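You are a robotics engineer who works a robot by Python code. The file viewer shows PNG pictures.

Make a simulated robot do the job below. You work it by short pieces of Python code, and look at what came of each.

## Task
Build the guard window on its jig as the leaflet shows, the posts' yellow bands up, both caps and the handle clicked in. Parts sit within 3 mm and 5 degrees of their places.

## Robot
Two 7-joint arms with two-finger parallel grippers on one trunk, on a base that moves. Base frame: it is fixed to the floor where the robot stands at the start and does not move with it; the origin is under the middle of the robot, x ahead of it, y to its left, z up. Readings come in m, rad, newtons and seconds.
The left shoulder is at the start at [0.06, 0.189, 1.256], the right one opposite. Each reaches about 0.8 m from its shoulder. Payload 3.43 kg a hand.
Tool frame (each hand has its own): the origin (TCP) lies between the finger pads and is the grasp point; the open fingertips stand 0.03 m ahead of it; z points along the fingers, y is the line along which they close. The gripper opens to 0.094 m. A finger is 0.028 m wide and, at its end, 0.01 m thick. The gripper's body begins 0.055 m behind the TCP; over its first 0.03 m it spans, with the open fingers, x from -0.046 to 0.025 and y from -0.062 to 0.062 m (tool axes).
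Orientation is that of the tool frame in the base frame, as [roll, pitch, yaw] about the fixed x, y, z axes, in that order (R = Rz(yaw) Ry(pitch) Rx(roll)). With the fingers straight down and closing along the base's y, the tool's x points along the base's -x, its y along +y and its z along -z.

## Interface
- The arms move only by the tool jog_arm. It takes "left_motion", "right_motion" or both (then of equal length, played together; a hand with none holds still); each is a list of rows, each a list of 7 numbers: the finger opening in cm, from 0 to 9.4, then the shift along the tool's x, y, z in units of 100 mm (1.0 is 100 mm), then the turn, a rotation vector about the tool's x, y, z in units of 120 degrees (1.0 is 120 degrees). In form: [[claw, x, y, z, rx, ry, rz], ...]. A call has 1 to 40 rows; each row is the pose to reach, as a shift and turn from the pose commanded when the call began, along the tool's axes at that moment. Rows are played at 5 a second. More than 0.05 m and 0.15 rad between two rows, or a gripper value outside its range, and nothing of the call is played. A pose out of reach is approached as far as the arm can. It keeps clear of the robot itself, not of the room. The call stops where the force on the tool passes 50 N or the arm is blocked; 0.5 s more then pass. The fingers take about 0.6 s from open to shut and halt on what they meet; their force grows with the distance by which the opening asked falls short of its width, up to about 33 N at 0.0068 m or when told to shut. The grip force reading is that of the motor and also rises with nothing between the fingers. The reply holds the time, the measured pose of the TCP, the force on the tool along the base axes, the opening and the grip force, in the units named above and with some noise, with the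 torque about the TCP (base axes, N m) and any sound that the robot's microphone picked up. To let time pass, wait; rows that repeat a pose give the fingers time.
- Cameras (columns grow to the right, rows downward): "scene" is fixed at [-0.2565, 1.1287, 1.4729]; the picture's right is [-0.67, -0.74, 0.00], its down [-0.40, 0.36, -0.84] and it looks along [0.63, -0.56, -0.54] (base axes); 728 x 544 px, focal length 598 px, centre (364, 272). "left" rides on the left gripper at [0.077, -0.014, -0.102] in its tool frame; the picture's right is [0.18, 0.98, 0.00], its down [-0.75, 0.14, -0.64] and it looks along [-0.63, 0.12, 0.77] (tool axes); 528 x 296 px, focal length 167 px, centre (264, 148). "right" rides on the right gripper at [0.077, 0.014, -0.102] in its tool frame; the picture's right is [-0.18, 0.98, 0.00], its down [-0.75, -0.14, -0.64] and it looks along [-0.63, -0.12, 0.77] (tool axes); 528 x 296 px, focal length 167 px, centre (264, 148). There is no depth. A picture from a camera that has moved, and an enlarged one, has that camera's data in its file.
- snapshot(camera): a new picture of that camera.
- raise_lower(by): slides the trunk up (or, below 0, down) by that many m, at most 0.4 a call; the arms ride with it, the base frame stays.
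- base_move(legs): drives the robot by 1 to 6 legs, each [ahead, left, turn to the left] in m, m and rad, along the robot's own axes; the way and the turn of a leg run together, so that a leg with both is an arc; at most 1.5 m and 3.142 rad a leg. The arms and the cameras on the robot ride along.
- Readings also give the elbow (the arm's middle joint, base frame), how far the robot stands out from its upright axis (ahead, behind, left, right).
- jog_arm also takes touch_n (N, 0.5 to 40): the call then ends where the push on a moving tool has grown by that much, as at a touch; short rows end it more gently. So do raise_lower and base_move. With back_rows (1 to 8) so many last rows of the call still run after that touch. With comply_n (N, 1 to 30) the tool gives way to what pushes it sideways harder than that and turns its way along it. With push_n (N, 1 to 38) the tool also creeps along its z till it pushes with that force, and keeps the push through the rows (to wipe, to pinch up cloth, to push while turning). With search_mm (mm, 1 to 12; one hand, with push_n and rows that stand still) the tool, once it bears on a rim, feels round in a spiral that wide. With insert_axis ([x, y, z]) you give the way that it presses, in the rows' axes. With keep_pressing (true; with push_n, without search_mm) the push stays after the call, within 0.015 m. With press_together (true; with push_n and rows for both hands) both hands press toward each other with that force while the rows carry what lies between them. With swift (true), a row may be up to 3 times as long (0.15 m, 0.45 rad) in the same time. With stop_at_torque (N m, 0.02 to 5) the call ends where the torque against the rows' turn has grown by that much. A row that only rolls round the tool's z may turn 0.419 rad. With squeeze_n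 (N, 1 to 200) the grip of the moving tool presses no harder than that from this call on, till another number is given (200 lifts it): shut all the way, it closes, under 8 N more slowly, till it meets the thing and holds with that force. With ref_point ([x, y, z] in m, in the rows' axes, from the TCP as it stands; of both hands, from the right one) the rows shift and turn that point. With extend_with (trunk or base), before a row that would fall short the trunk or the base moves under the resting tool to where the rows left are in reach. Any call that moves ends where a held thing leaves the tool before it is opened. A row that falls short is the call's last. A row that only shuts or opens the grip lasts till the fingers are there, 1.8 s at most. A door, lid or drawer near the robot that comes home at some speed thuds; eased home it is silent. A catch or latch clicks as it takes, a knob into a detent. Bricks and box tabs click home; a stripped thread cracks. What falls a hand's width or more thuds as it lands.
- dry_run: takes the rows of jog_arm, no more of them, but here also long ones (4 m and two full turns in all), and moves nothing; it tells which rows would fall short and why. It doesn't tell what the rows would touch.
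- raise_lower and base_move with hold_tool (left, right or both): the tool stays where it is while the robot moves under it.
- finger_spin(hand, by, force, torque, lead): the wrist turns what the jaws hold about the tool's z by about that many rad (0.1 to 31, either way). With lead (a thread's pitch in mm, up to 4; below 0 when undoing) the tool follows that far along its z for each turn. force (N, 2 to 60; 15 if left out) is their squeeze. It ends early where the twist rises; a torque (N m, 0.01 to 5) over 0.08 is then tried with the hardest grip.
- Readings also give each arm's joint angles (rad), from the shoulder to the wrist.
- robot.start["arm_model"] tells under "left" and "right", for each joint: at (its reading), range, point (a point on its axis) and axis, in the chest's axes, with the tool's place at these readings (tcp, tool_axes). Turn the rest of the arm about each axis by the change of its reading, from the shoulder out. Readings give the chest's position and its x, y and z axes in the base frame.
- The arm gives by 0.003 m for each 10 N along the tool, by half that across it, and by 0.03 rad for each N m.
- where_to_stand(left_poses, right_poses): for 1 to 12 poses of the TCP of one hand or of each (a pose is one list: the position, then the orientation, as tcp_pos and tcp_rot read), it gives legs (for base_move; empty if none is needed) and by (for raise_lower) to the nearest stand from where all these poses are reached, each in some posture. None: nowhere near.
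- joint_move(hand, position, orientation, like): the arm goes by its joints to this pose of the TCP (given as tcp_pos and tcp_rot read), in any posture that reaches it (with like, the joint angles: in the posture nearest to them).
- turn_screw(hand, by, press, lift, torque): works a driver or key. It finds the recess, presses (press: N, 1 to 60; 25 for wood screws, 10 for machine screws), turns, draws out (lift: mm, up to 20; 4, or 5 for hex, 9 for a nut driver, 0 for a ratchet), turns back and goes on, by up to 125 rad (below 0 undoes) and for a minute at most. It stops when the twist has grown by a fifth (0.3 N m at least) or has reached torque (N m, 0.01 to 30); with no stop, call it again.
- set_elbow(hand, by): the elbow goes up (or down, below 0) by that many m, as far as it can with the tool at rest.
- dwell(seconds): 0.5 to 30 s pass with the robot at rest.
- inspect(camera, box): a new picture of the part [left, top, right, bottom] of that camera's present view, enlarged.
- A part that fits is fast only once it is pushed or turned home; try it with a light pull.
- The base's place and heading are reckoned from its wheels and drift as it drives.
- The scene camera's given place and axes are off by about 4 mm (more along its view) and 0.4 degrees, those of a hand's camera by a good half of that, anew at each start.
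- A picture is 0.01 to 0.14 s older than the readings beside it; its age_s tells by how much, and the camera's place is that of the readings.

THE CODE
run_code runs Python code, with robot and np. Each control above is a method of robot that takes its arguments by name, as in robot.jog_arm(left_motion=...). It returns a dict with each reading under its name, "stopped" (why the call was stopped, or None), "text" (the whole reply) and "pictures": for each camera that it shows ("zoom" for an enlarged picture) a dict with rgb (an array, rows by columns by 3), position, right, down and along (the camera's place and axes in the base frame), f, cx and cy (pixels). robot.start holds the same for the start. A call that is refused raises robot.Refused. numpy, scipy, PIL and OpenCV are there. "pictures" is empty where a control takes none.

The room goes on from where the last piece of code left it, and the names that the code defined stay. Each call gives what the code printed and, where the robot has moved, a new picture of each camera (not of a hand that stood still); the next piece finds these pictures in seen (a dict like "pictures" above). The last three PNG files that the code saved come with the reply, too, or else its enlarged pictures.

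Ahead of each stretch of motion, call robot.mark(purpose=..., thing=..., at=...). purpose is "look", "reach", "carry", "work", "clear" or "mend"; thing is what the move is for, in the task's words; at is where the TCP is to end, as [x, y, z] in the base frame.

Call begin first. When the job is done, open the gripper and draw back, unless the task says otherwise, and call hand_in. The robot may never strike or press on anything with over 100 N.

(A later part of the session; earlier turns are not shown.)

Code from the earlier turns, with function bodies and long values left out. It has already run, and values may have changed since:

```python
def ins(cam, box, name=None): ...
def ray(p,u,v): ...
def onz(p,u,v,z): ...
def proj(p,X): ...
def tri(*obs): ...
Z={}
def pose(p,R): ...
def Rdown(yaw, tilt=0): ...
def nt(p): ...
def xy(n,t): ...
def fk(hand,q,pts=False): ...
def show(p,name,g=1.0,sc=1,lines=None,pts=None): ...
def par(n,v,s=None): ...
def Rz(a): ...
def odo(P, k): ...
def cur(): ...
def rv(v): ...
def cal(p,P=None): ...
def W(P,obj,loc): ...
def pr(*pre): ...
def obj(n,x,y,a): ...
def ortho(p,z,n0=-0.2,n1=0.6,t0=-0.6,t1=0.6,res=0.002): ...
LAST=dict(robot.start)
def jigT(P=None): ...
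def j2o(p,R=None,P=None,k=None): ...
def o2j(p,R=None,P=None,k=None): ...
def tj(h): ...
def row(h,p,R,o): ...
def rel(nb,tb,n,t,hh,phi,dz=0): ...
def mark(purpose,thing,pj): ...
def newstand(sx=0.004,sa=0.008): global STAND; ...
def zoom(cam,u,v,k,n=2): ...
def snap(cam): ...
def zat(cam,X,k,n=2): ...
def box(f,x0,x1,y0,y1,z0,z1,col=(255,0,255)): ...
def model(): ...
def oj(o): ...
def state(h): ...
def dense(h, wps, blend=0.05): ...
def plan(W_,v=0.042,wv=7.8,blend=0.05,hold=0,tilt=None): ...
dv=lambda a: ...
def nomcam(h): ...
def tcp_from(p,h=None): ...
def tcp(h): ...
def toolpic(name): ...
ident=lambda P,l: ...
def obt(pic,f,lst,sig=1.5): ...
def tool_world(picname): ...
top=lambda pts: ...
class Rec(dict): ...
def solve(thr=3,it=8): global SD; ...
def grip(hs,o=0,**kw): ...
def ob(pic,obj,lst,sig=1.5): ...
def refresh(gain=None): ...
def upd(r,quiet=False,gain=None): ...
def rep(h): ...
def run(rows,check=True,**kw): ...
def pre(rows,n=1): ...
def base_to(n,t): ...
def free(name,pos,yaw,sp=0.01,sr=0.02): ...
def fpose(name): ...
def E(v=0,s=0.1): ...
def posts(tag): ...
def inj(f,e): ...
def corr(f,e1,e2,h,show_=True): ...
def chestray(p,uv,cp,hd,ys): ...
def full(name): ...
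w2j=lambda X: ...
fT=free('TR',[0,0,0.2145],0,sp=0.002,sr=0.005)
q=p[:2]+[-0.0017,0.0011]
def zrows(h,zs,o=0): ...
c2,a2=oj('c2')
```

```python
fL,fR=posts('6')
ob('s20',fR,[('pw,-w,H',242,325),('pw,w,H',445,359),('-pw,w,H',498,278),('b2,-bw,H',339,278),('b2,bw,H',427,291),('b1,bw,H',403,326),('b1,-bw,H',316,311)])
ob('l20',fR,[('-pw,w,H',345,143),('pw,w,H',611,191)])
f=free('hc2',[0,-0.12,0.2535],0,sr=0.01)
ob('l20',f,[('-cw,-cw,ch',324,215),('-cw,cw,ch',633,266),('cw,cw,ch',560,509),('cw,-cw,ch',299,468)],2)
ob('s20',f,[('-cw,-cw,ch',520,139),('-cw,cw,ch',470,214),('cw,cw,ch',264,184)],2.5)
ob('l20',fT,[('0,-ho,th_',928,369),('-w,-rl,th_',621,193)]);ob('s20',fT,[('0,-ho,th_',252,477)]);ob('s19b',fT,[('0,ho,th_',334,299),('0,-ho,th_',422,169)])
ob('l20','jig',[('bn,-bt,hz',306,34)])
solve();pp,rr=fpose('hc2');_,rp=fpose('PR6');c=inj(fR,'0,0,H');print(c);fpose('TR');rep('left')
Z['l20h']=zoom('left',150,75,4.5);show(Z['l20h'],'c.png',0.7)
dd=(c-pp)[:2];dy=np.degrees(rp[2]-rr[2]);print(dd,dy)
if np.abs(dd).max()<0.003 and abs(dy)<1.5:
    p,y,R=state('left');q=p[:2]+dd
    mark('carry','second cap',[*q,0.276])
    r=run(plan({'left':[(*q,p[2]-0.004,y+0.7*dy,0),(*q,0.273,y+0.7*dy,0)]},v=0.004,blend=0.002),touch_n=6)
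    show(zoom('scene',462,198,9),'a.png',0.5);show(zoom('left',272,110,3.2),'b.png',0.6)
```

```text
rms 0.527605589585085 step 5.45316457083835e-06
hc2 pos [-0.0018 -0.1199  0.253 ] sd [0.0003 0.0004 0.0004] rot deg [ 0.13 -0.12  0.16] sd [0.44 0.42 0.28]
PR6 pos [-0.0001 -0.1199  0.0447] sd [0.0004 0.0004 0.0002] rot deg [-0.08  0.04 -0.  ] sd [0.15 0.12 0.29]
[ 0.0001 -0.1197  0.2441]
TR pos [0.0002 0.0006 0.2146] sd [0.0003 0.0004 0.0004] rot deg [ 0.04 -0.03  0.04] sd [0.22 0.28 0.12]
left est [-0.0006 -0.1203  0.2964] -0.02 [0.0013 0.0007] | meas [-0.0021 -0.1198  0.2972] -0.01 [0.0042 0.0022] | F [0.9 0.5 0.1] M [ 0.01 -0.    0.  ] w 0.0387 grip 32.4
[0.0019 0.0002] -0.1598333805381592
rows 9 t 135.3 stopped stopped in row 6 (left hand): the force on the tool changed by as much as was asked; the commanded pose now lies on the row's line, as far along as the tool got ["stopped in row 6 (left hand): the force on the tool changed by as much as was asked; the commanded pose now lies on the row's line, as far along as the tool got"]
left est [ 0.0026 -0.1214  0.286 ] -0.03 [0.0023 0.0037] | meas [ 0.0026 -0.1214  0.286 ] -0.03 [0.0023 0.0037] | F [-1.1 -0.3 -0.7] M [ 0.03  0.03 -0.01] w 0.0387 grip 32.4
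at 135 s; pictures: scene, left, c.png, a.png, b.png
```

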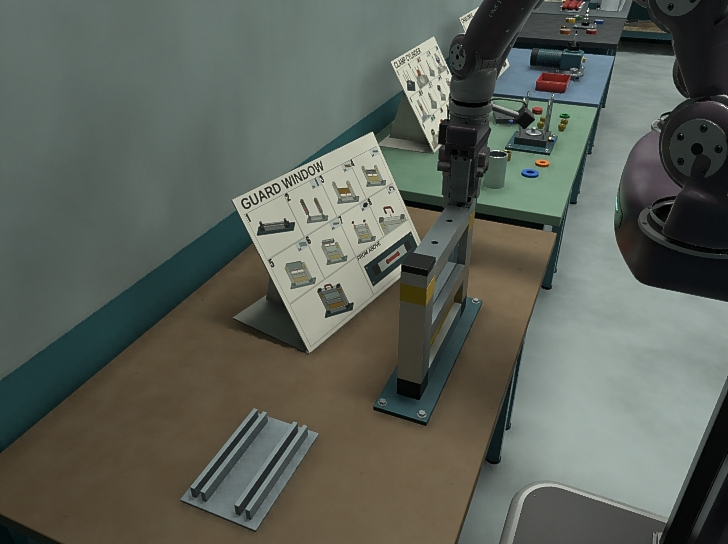

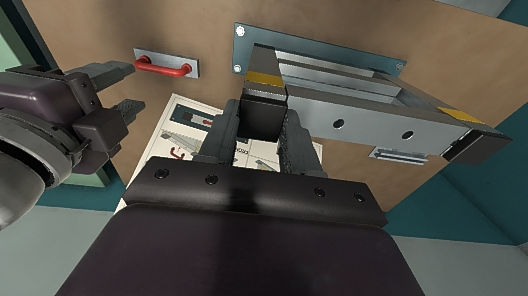

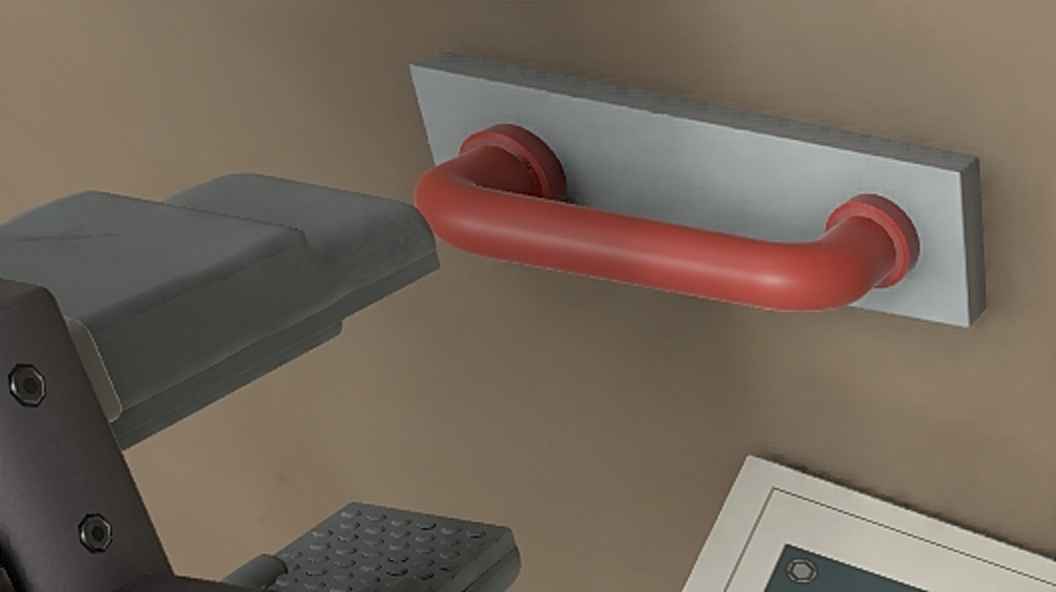

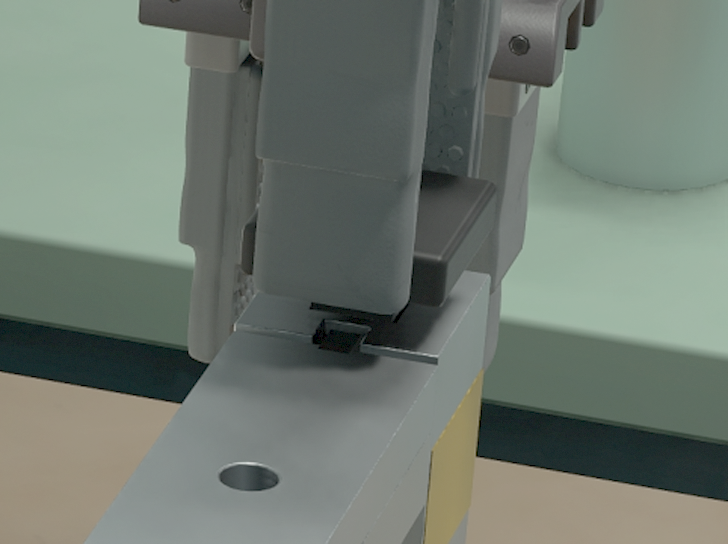

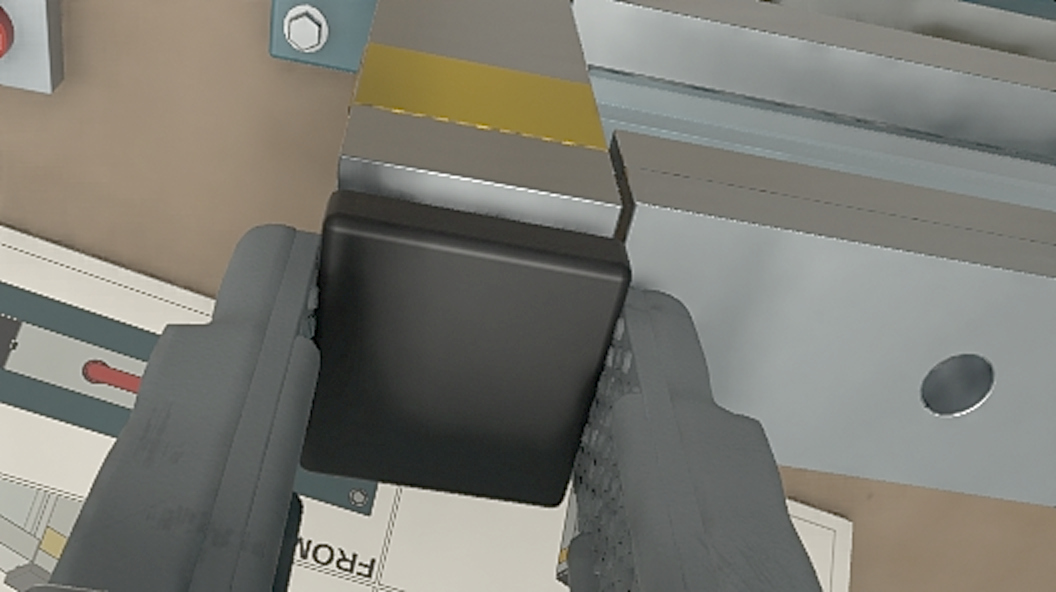

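```python
Z['s21']=zoom('scene',462,198,9);Z['l21']=zoom('left',272,110,3.2)
fL7,fR7=posts('7')
ob('s21',fR7,[('pw,-w,H',235,322),('pw,w,H',438,356),('-pw,w,H',491,275)])
ob('l21',fR7,[('-pw,w,H',341,154),('pw,w,H',622,204)])
f=free('hc3',[0,-0.12,0.243],0,sr=0.01)
ob('l21',f,[('-cw,-cw,ch',324,215),('-cw,cw,ch',633,266),('cw,cw,ch',560,509),('cw,-cw,ch',299,468)],2)
ob('s21',f,[('-cw,-cw,ch',498,183),('-cw,cw,ch',448,260),('cw,cw,ch',243,229)],2.5)
ob('l21','jig',[('bn,-bt,hz',303,32)])
solve();pp,rr=fpose('hc3');_,rp=fpose('PR7');print(inj(fR7,'0,0,H'));rep('left')
```

```text
rms 0.5267564104009593 step 8.430319943991936e-06
hc3 pos [ 0.002  -0.1214  0.2425] sd [0.0003 0.0005 0.0004] rot deg [0.12 0.01 0.13] sd [0.44 0.42 0.28]
PR7 pos [ 0.0001 -0.12    0.0444] sd [0.0004 0.0004 0.0002] rot deg [0.28 0.48 0.05] sd [0.16 0.13 0.31]
[ 0.0018 -0.121   0.2437]
left est [ 0.0025 -0.1211  0.286 ] -0.04 [0.0023 0.0037] | meas [ 0.0025 -0.1211  0.286 ] -0.04 [0.0023 0.0037] | F [-1.1 -0.3 -0.7] M [ 0.03  0.03 -0.01] w 0.0387 grip 32.4
at 135 s; pictures: 456_zoom.png, 457_zoom.png, 458_zoom.png
```

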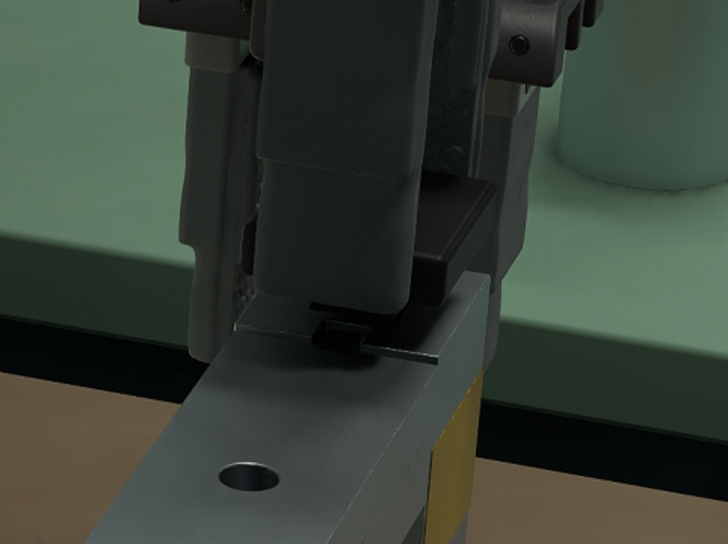

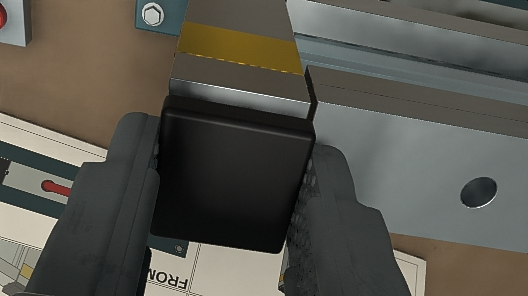

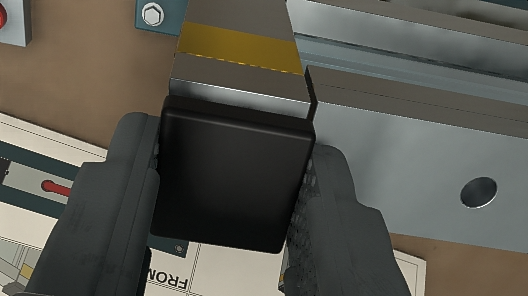

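```python
p,y,R=state('left');q=p[:2]+[-0.0014,0.001]
mark('work','second cap',[*q,0.276])
r=run(plan({'left':[(*q,p[2]-0.001,y,0),(*q,0.2725,y,0)]},v=0.003,blend=0.001),touch_n=10)
show(zoom('scene',462,198,9),'a.png',0.5);show(zoom('left',272,110,3.2),'b.png',0.6)
```

```text
rows 8 t 137.6 stopped stopped in row 8 (left hand): the force on the tool changed by as much as was asked; the commanded pose now lies on the row's line, as far along as the tool got ['heard: snap', "stopped in row 8 (left hand): the force on the tool changed by as much as was asked; the commanded pose now lies on the row's line, as far along as the tool got"]
left est [ 0.0003 -0.1191  0.2775] -0.03 [-0.0058  0.0041] | meas [ 0.0003 -0.1191  0.2775] -0.03 [-0.0058  0.0041] | F [-0.9 -0.5 -0.9] M [-0.05  0.03  0.02] w 0.0387 grip 33.1
at 138 s; pictures: scene, left, a.png, b.png
```

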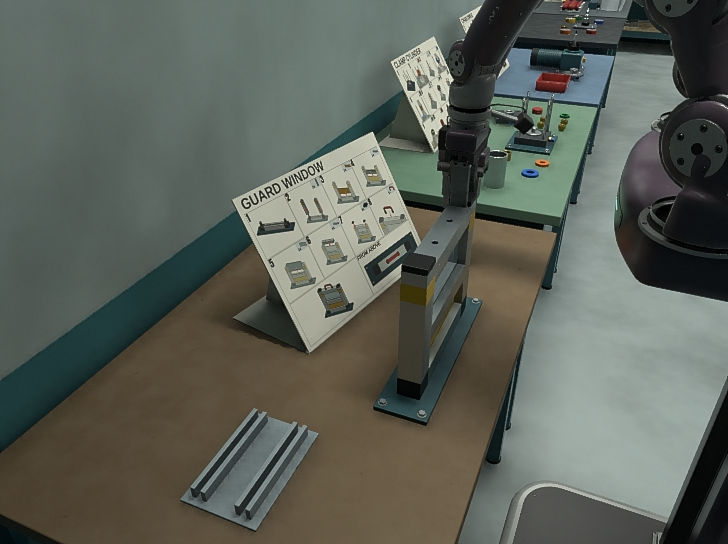

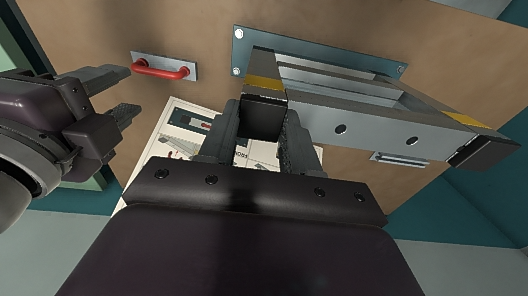

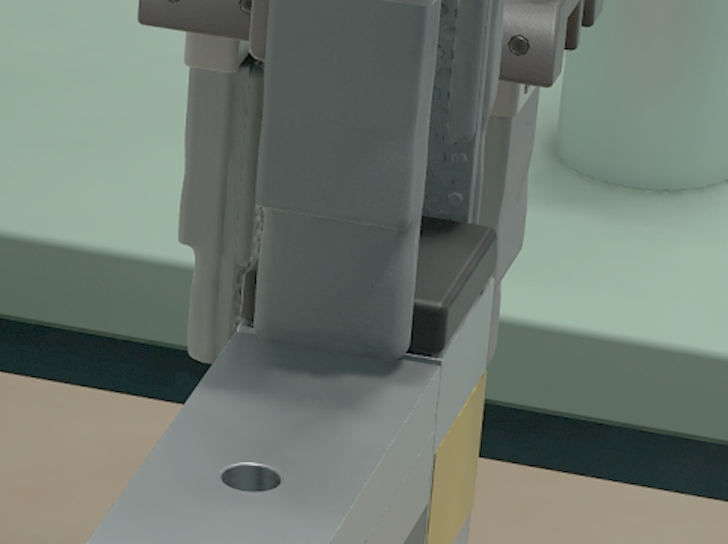

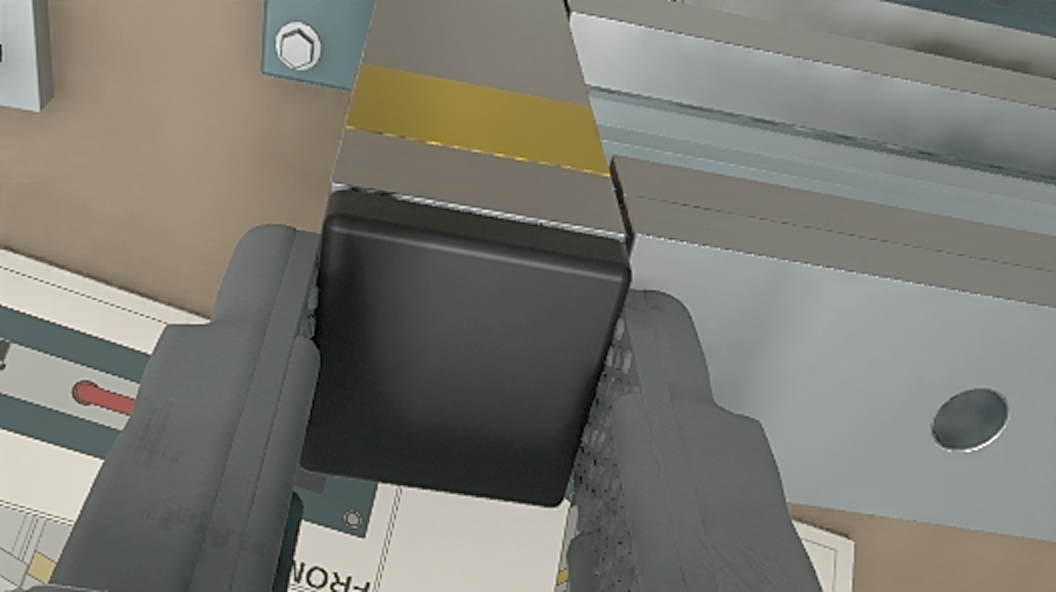

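```python
r=run(zrows('left',[-0.002,-0.0045,-0.0045,-0.001,0.0015,0.0015,0.0015,0.0015]),check=False)
show(zoom('scene',462,198,9),'a.png',0.5)
par('hB',0.06,0.02);par('hN',0,0.0005)
ob('l20h','ha',[('-kw,-kl,kh',409,64),('-kw,kl,kh',960,171),('kw,kl,kh',969,328)])
for nm,pts in [('l20h',[(540,233),(740,269)]),('r18',[(523,200),(542,300)]),('r2b',[(603,360)]),('sH',[(370,140)])]:
    ob(nm,'ha',[(f'hN,{E(0,0.03)},hB',*uv) for uv in pts],3)
solve();pr('hB','hN','hl');print(oj('ha'));rep('right')
P=cur();hl_=[(W(P,'ha',a_),W(P,'ha',b_)) for a_,b_ in [((0,.04,.015),(0,.04,P['hB'])),((0,-.04,.015),(0,-.04,P['hB'])),((0,.04,P['hB']),(0,-.04,P['hB']))]]
show(cal(Z['r2b']),'b.png',0.7,lines=hl_);show(cal(Z['l20h']),'c.png',0.7,lines=hl_)
```

```text
rows 8 t 139.2 stopped None ['left_mean force: [-0.82, 0.06, -3.04]', 'right_mean force: [-0.09, -0.14, 0.18]']
left est [ 0.0004 -0.1189  0.2786] -0.01 [-0.0053  0.0031] | meas [ 0.0004 -0.1183  0.2776] 0.04 [-0.0042  0.0008] | F [ 0.   0.1 -3.4] M [0.11 0.04 0.  ] w 0.0387 grip 33.1
rms 0.5255751614906209 step 5.96234880121505e-06
hl=0.0397±0.0010; hl1_p0=-0.0001±0.0001; hl1_r0=0.0050±0.0015; hl1_p1=0.1203±0.0002; hl1_r1=0.0019±0.0010; hl1_p2=0.0972±0.0003; hl1_r2=-0.0039±0.0043; hB=0.0544±0.0007; hN=-0.0002±0.0003
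(array([ 0.0499, -0.3097,  0.    ]), np.float64(-0.05220635453495609))
right est [ 0.0504 -0.311   0.1685] 89.89 [0.0001 0.0005] | meas [ 0.0505 -0.3112  0.1683] 89.89 [0.     0.0009] | F [-0.2 -0.2  0.4] M [-0.02  0.01  0.01] w 0.0448 grip 0.1
at 139 s; pictures: scene, a.png, b.png, c.png
```

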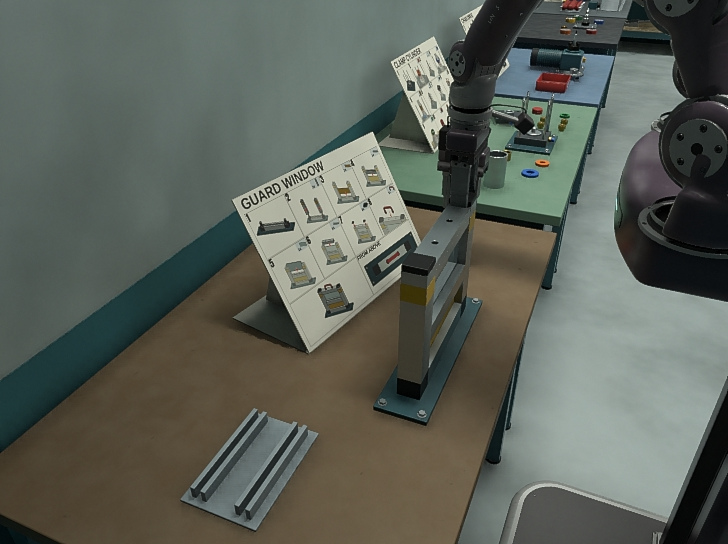

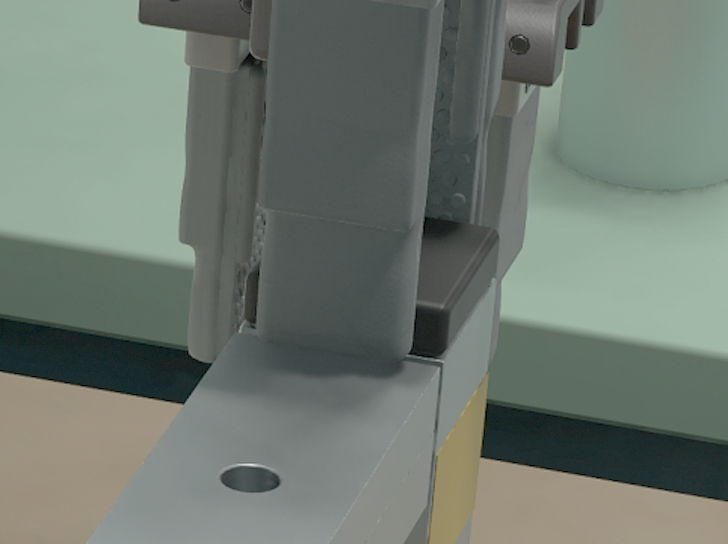

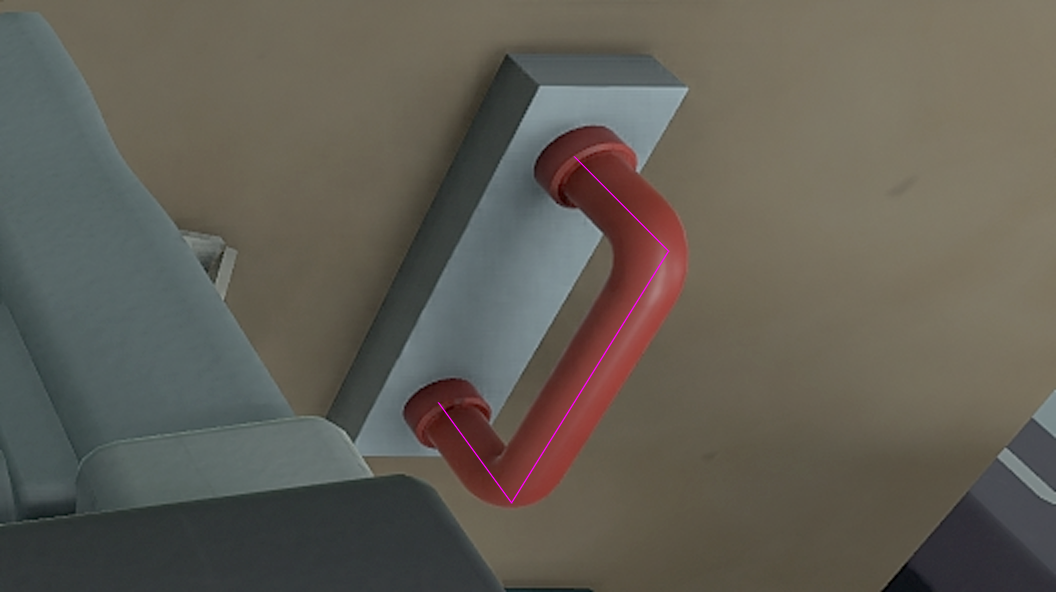

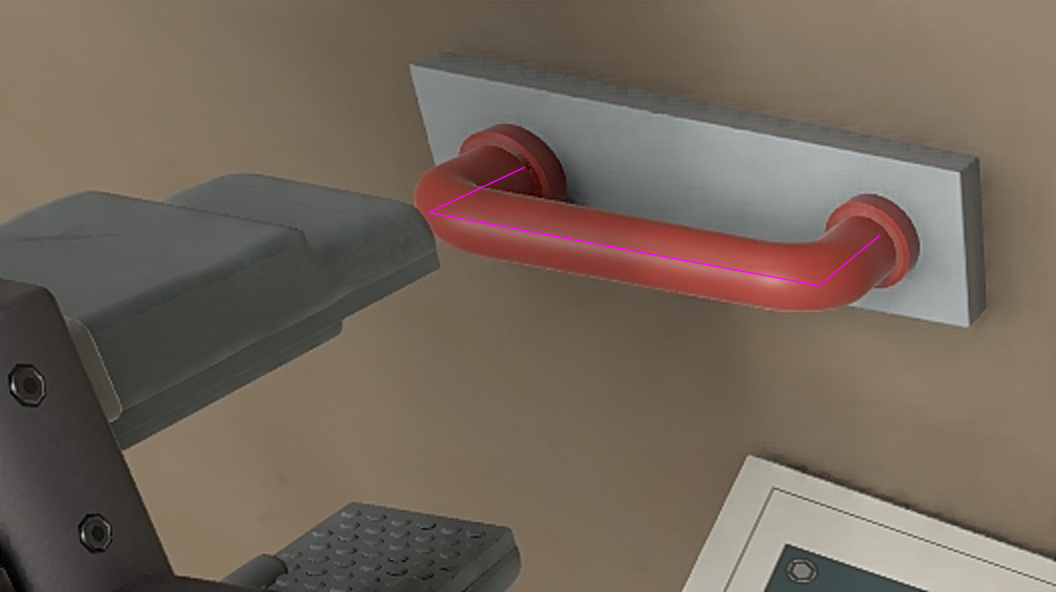

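```python
mark('clear','second cap',[0.005,0.195,0.325])
r=run({'left_motion':[[0,0,0,0.025,0,0,0],[0,0,0,0.04,0,0,0],[0,0,0,0.04,0,0,0],[5.5,0,0,0.04,0,0,0]]},check=False)
ha,ah=oj('ha')
mark('reach','handle',[*ha[:2],0.0645])
r=run(plan({'left':[(0,-0.119,0.335,0,5.5),(0.005,0.195,0.325,0,5.5)],'right':[(ha[0],ha[1],0.0645,90+ah,3.6)]},blend=0.03))
Z['r22']=zoom('right',262,100,2.0);P=cur();hl_=[(W(P,'ha',a_),W(P,'ha',b_)) for a_,b_ in [((0,.04,.015),(0,.04,P['hB'])),((0,-.04,.015),(0,-.04,P['hB'])),((0,.04,P['hB']),(0,-.04,P['hB']))]]
show(cal(Z['r22']),'a.png',0.7,lines=hl_)
Z['s22']=zoom('scene',440,232,6);show(Z['s22'],'b.png',0.6)
Z['l22']=zoom('left',95,80,2.8);show(Z['l22'],'c.png',0.7)
```

```text
rows 4 t 140.6 stopped None ['left_mean force: [-0.07, -0.54, 3.06]', 'right_mean force: [-0.17, 0.05, 0.03]']
left est [ 0.0005 -0.1191  0.2746] -0.02 [-0.0043  0.0021] | meas [ 0.0007 -0.1195  0.2747] -0.04 [-0.0018 -0.0002] | F [-0.6 -0.1  2. ] M [0.02 0.07 0.  ] w 0.0544 grip 0.1
rows 11 t 143.4 stopped None []
left est [0.0051 0.1955 0.3245] -0.01 [-0.0003 -0.0005] | meas [0.0053 0.1967 0.3234] -0.04 [-0.0011 -0.0018] | F [0.2 0.  0.6] M [0.01 0.03 0.  ] w 0.0545 grip 0.1
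right est [ 0.0499 -0.309   0.0641] 89.90 [-0.0018  0.    ] | meas [ 0.0498 -0.3075  0.0633] 89.80 [-0.0062  0.0001] | F [-0.7  0.4 -0.6] M [0.02 0.   0.02] w 0.0359 grip 0.0
at 143 s; pictures: scene, right, left, a.png, b.png, c.png
```

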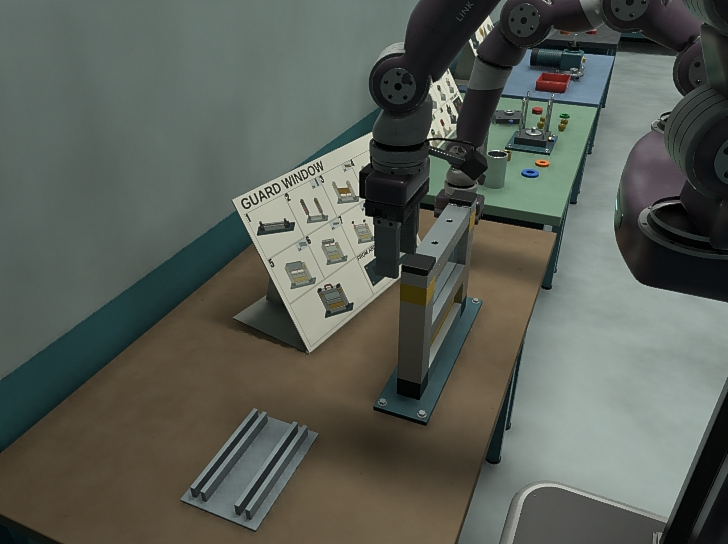

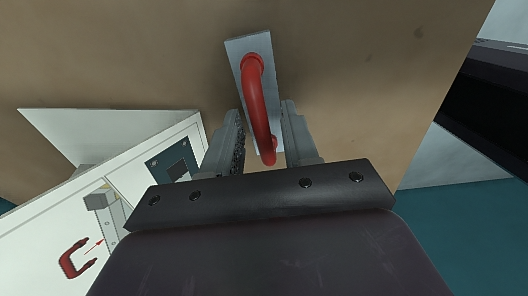

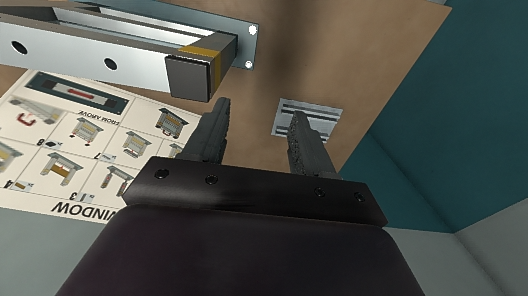

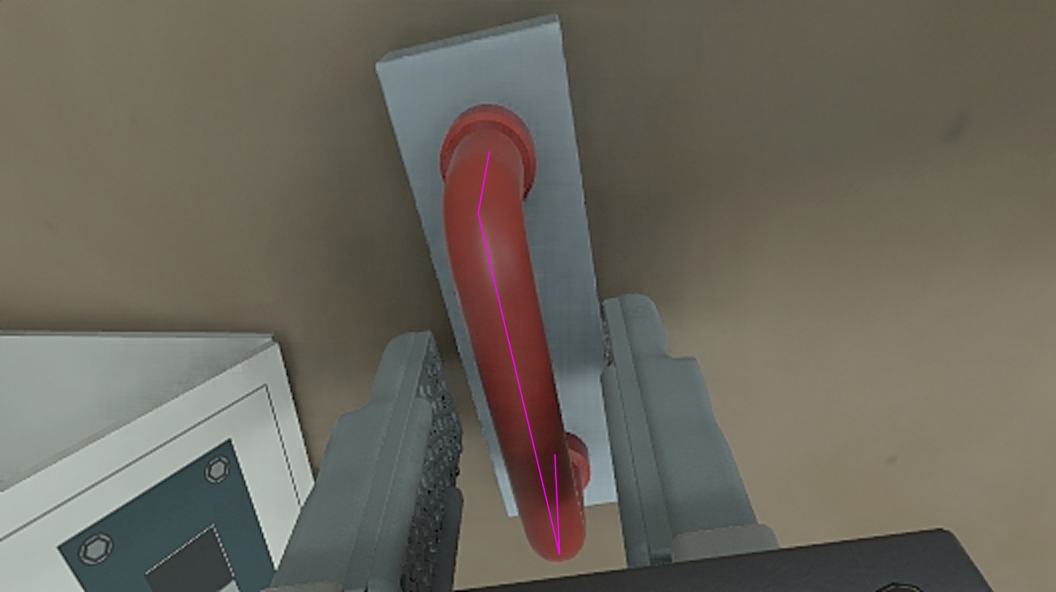

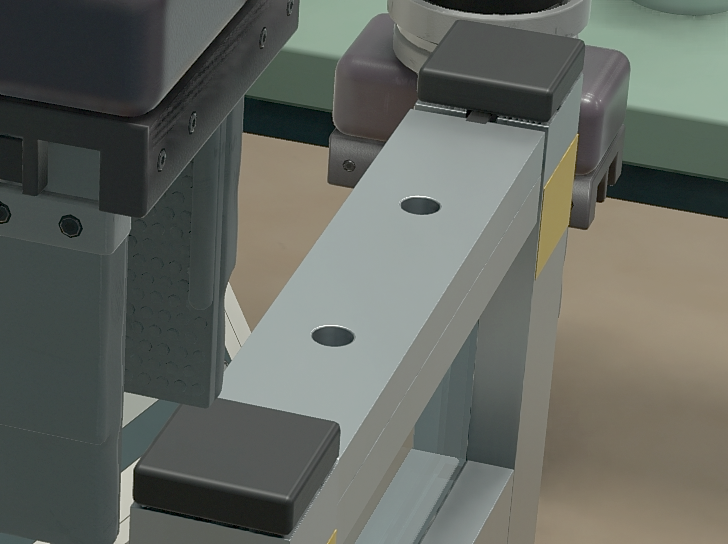

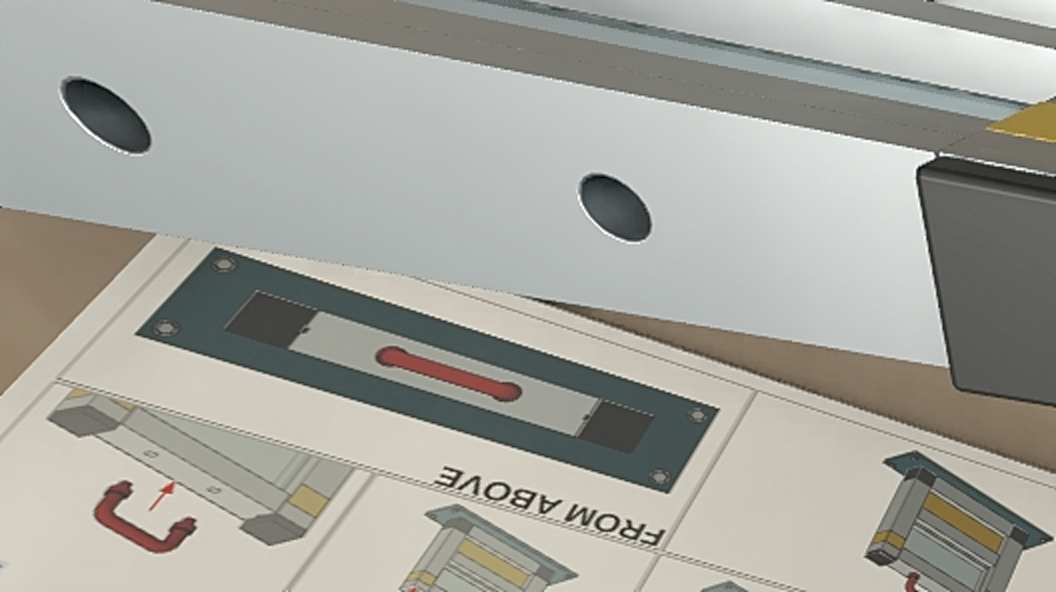

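```python
r=grip(['right'])
assert 0.010<LAST['right_width']<0.021
mark('carry','handle',[0,0.001,0.315])
p,y,R=state('right')
r=run(plan({'right':[(p[0],p[1],0.12,y,0),(0.04,-0.26,0.35,90,0),(0.0002,-0.01,0.35,90,0),(0.0002,0.001,0.315,90,0)]},v=0.036,blend=[0.025,0.05,0.03]))
Z['s23']=zoom('scene',443,215,8);show(Z['s23'],'a.png',0.6)
Z['l23']=zoom('left',80,72,3.2);show(Z['l23'],'b.png',0.7)
Z['r23']=zoom('right',262,100,2.0);show(Z['r23'],'c.png',0.7)
```

```text
rows 1 t 144.0 stopped None ['left_mean force: [0.12, -0.19, -0.03]', 'right_mean force: [-0.24, 0.27, -0.04]']
right est [ 0.0497 -0.3086  0.0639] 89.88 [-0.0006  0.001 ] | meas [ 0.0492 -0.3077  0.0635] 89.83 [0.0023 0.0033] | F [ 0.2 -0.3 -0.4] M [-0.02 -0.01  0.  ] w 0.0125 grip 32.8
rows 18 t 148.7 stopped None []
right est [0.0005 0.0015 0.315 ] 89.93 [-0.0003 -0.0004] | meas [0.0011 0.0027 0.315 ] 89.77 [-0.0009 -0.0012] | F [ 0.7  0.  -0.5] M [-0.01 -0.   -0.01] w 0.0125 grip 32.9
at 149 s; pictures: scene, right, a.png, b.png, c.png
```

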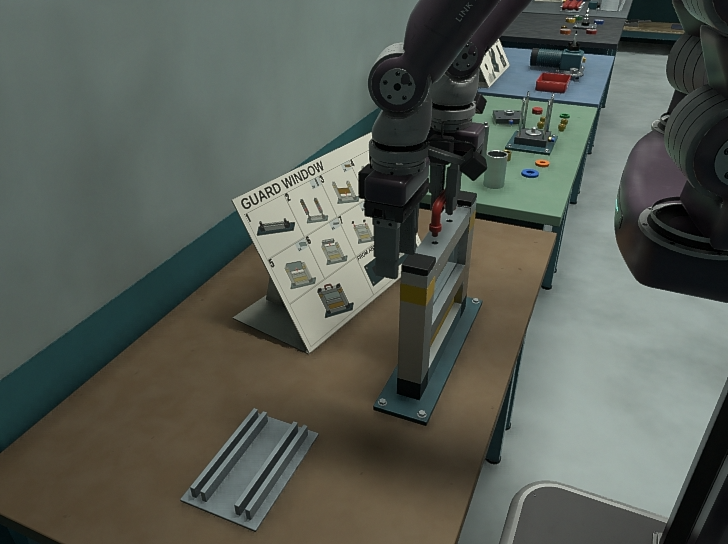

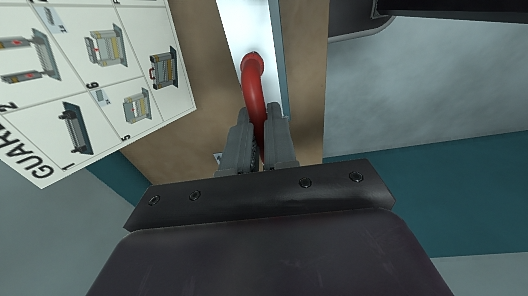

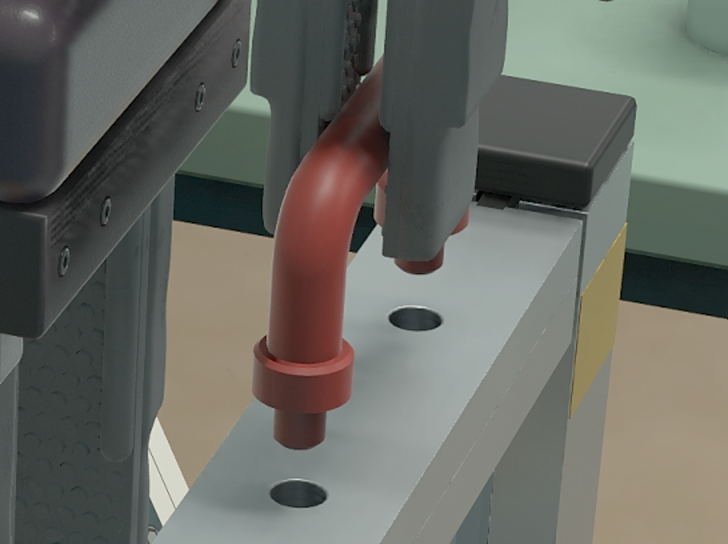

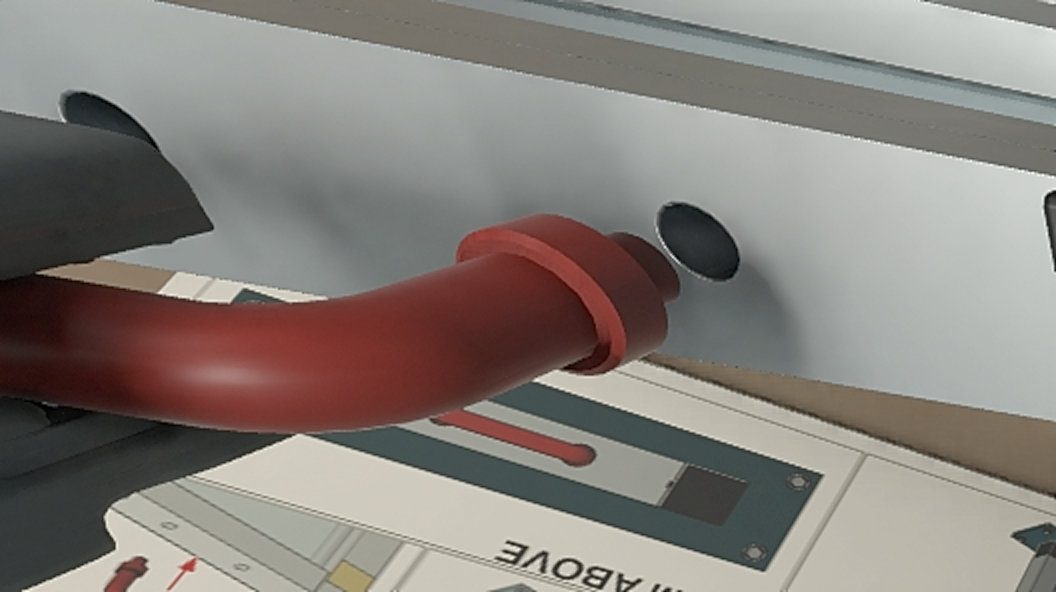

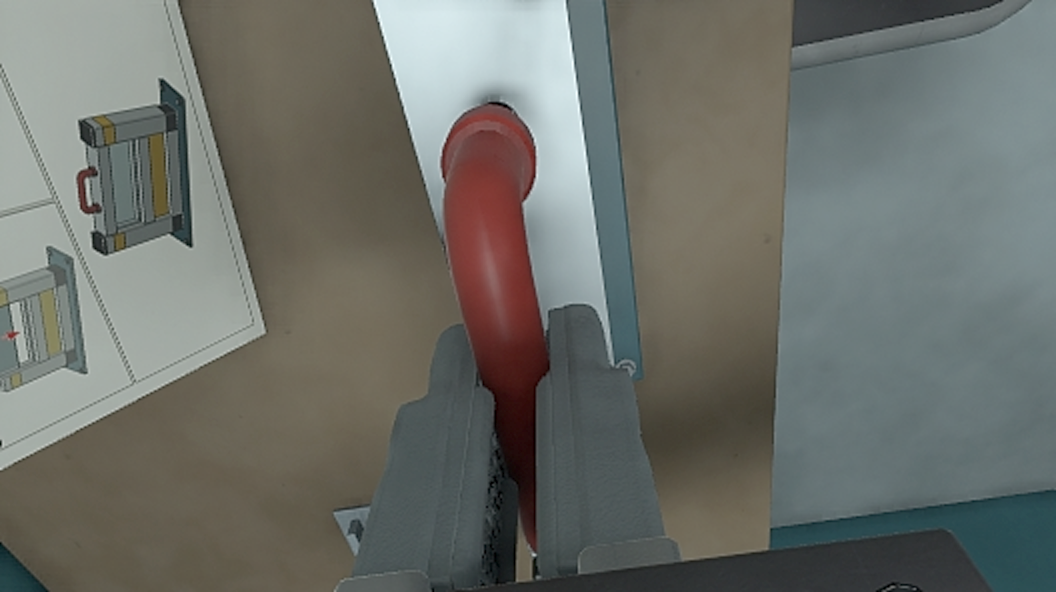

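```python
fT=free('TR2',[0,0,0.2145],0,sp=0.002,sr=0.005)
ob('s23',fT,[('0,ho,th_',299,494),('0,-ho,th_',415,319),('-w,-rl,th_',582,220)]);ob('l23',fT,[('0,ho,th_',698,241),(f'-w,{E(-.03)},th_',156,0),(f'-w,{E(.09)},th_',1056,176),(f'w,{E(.09)},th_',1056,420)])
ob('r23',fT,[(f'w,{E(-.08)},th_',373,0),(f'-w,{E(-.08)},th_',567,0),(f'-w,{E(.02)},th_',612,362),(f'w,{E(-.01)},th_',441,240)])
ob('r23',fT,[('0,-ho,th_',499,122)],3)
f=free('hh',[0,0,0.266],0,sr=0.01);par('pl',0.011,0.004)
ob('s23',f,[('0,ho,-pl',299.5,436),('0,-ho,-pl',418.5,262.5),('0,ho,0',301.5,388)])
ob('l23',f,[('0,ho,-pl',640,270),('0,ho,0',583,294)],3)
ob('r23',f,[('0,-ho,0',489,150)],2)
solve();pp,rr=fpose('hh');pt_,rt=fpose('TR2');pr('pl')
for sg in('','-'): print(inj(f,f'0,{sg}ho,-pl'),inj(fT,f'0,{sg}ho,th_'))
rep('right')
```

```text
rms 0.5251495890719776 step 6.6945139126801536e-06
hh pos [0.001  0.0006 0.2664] sd [0.0003 0.0007 0.0005] rot deg [-0.13  0.08 -0.19] sd [0.3  0.54 0.22]
TR2 pos [0.0003 0.0006 0.2141] sd [0.0003 0.0007 0.0005] rot deg [-0.04 -0.04  0.14] sd [0.16 0.28 0.11]
pl=0.0105±0.0004
[0.0011 0.0407 0.2559] [0.0002 0.0407 0.2433]
[ 0.0008 -0.0395  0.256 ] [ 0.0004 -0.0395  0.2433]
right est [0.0005 0.0015 0.315 ] 89.95 [-0.0003 -0.0004] | meas [0.0011 0.0028 0.315 ] 89.79 [-0.0009 -0.0012] | F [ 0.7  0.  -0.5] M [-0.01 -0.   -0.01] w 0.0125 grip 32.9
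at 149 s; pictures: none, as the robot has not moved
```

```python
p,y,R=state('right');q=p[:2]+[-0.0005,0.0]
mark('work','handle',[*q,0.292])
r=run(plan({'right':[(*q,p[2]-0.004,y+0.2,0),(*q,0.288,y+0.2,0)]},v=0.0035,blend=0.002),touch_n=6)
show(zoom('scene',443,215,8),'a.png',0.6);show(zoom('left',80,72,3.2),'b.png',0.7)
```

```text
rows 11 t 151.3 stopped stopped in row 10 (right hand): the force on the tool changed by as much as was asked; the commanded pose now lies on the row's line, as far along as the tool got ['heard: snap', "stopped in row 10 (right hand): the force on the tool changed by as much as was asked; the commanded pose now lies on the row's line, as far along as the tool got"]
right est [-0.0008  0.001   0.2928] 90.37 [0.0008 0.0026] | meas [-0.0008  0.001   0.2928] 90.37 [0.0008 0.0026] | F [-0.2 -1.2  0.4] M [ 0.04 -0.05 -0.03] w 0.0125 grip 32.9
at 151 s; pictures: scene, right, a.png, b.png
```

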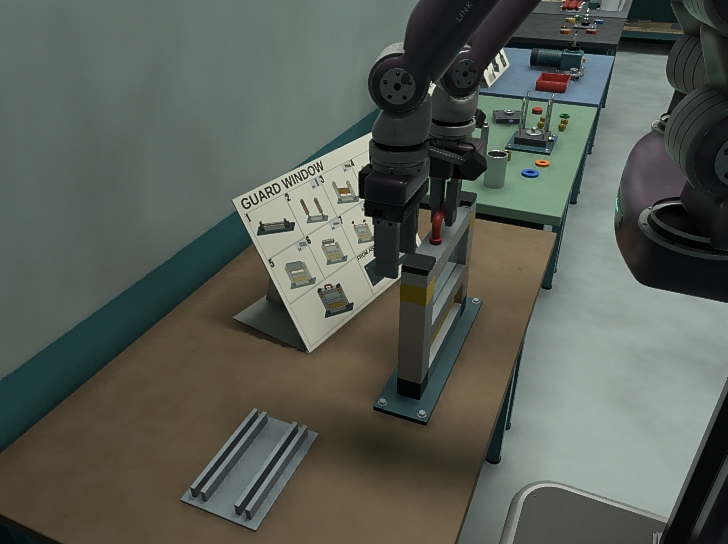

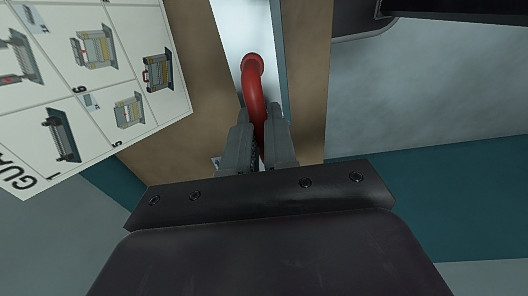

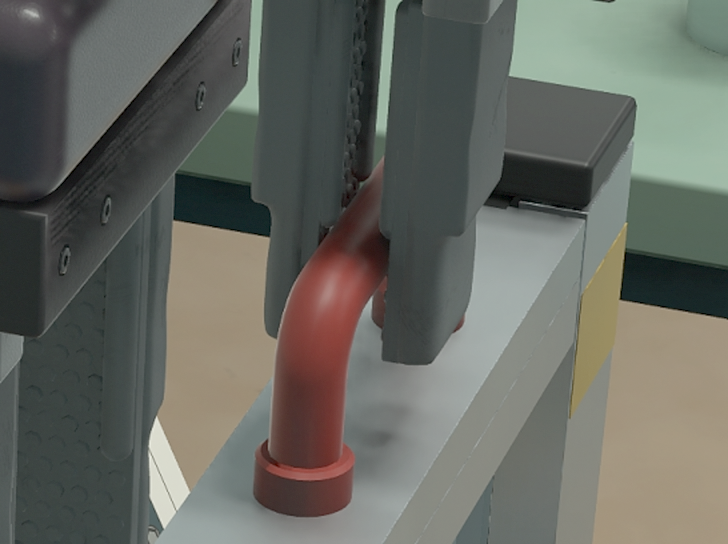

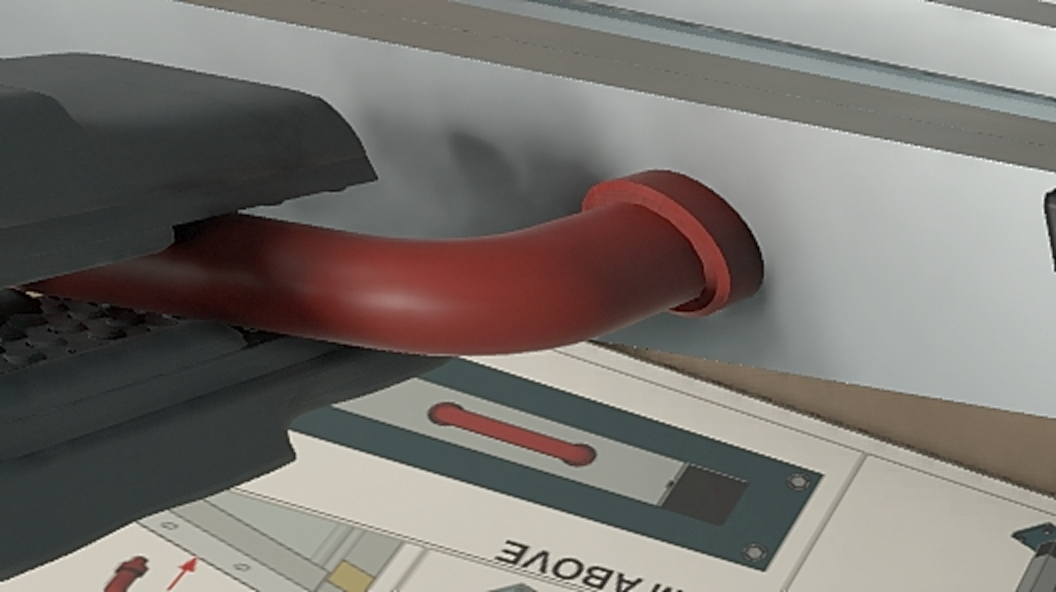

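```python
r=run(zrows('right',[-0.002,-0.005,-0.005,-0.001,0.0018,0.0018,0.0018,0.0018]),check=False)
show(zoom('scene',443,215,8),'a.png',0.6)
```

```text
rows 8 t 153.1 stopped None ['left_mean force: [-0.36, 0.12, -0.07]', 'right_mean force: [0.55, -0.15, -4.2]']
right est [-0.0007  0.0011  0.2942] 90.36 [0.0013 0.0026] | meas [-0.0003  0.0014  0.2933] 90.35 [0.0024 0.0027] | F [-0.2 -1.  -4.4] M [ 0.1  -0.02  0.02] w 0.0125 grip 32.6
at 153 s; pictures: scene, a.png
```

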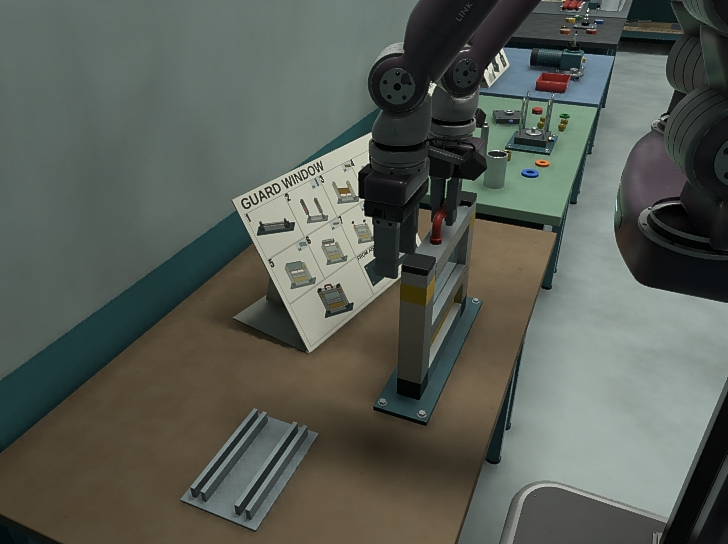

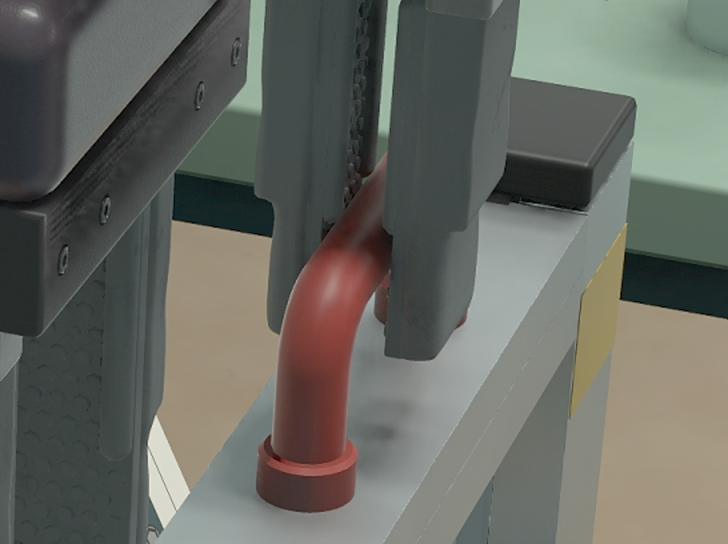

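```python
mark('clear','handle',[-0.02,-0.25,0.38])
r=run({'right_motion':[[0,0,-0.003,0.025,0,0,0],[0,0,-0.005,0.04,0,0,0],[0,0,-0.005,0.04,0,0,0],[5,0,-0.005,0.04,0,0,0]]},check=False)
r=run(plan({'right':[(0,0,0.375,90,6),(-0.02,-0.25,0.38,90,8)],'left':[(0.06,0.32,0.355,0,8)]},blend=0.025))
Z['sF1']=zoom('scene',441,236,5.5,3);show(Z['sF1'],'a.png',0.6)
Z['sF2']=zoom('scene',436,345,4,3);show(Z['sF2'],'b.png',0.6)
Z['rF']=zoom('right',240,100,2.2);show(Z['rF'],'c.png',0.7)
```

```text
rows 4 t 154.2 stopped None ['left_mean force: [0.45, 0.12, 0.03]', 'right_mean force: [0.04, 0.04, 1.24]']
right est [-0.0003  0.001   0.2903] 90.36 [0.0012 0.0024] | meas [-0.0006  0.0007  0.2906] 90.35 [0.0009 0.002 ] | F [0.7 0.2 0.6] M [ 0.01 -0.    0.01] w 0.0502 grip 0.0
rows 11 t 157.1 stopped None []
right est [-0.0203 -0.2497  0.3805] 89.93 [ 0.0009 -0.0007] | meas [-0.0211 -0.249   0.3817] 89.78 [ 0.0031 -0.0024] | F [ 0.3 -0.7  1. ] M [ 0.04 -0.03 -0.01] w 0.0808 grip 0.0
left est [0.06   0.32   0.3551] -0.03 [0.0004 0.0004] | meas [0.06   0.32   0.3553] -0.11 [0.0013 0.0013] | F [-0.1 -0.2 -0.5] M [ 0.03 -0.    0.01] w 0.0808 grip 0.1
at 157 s; pictures: scene, right, left, a.png, b.png, c.png
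```

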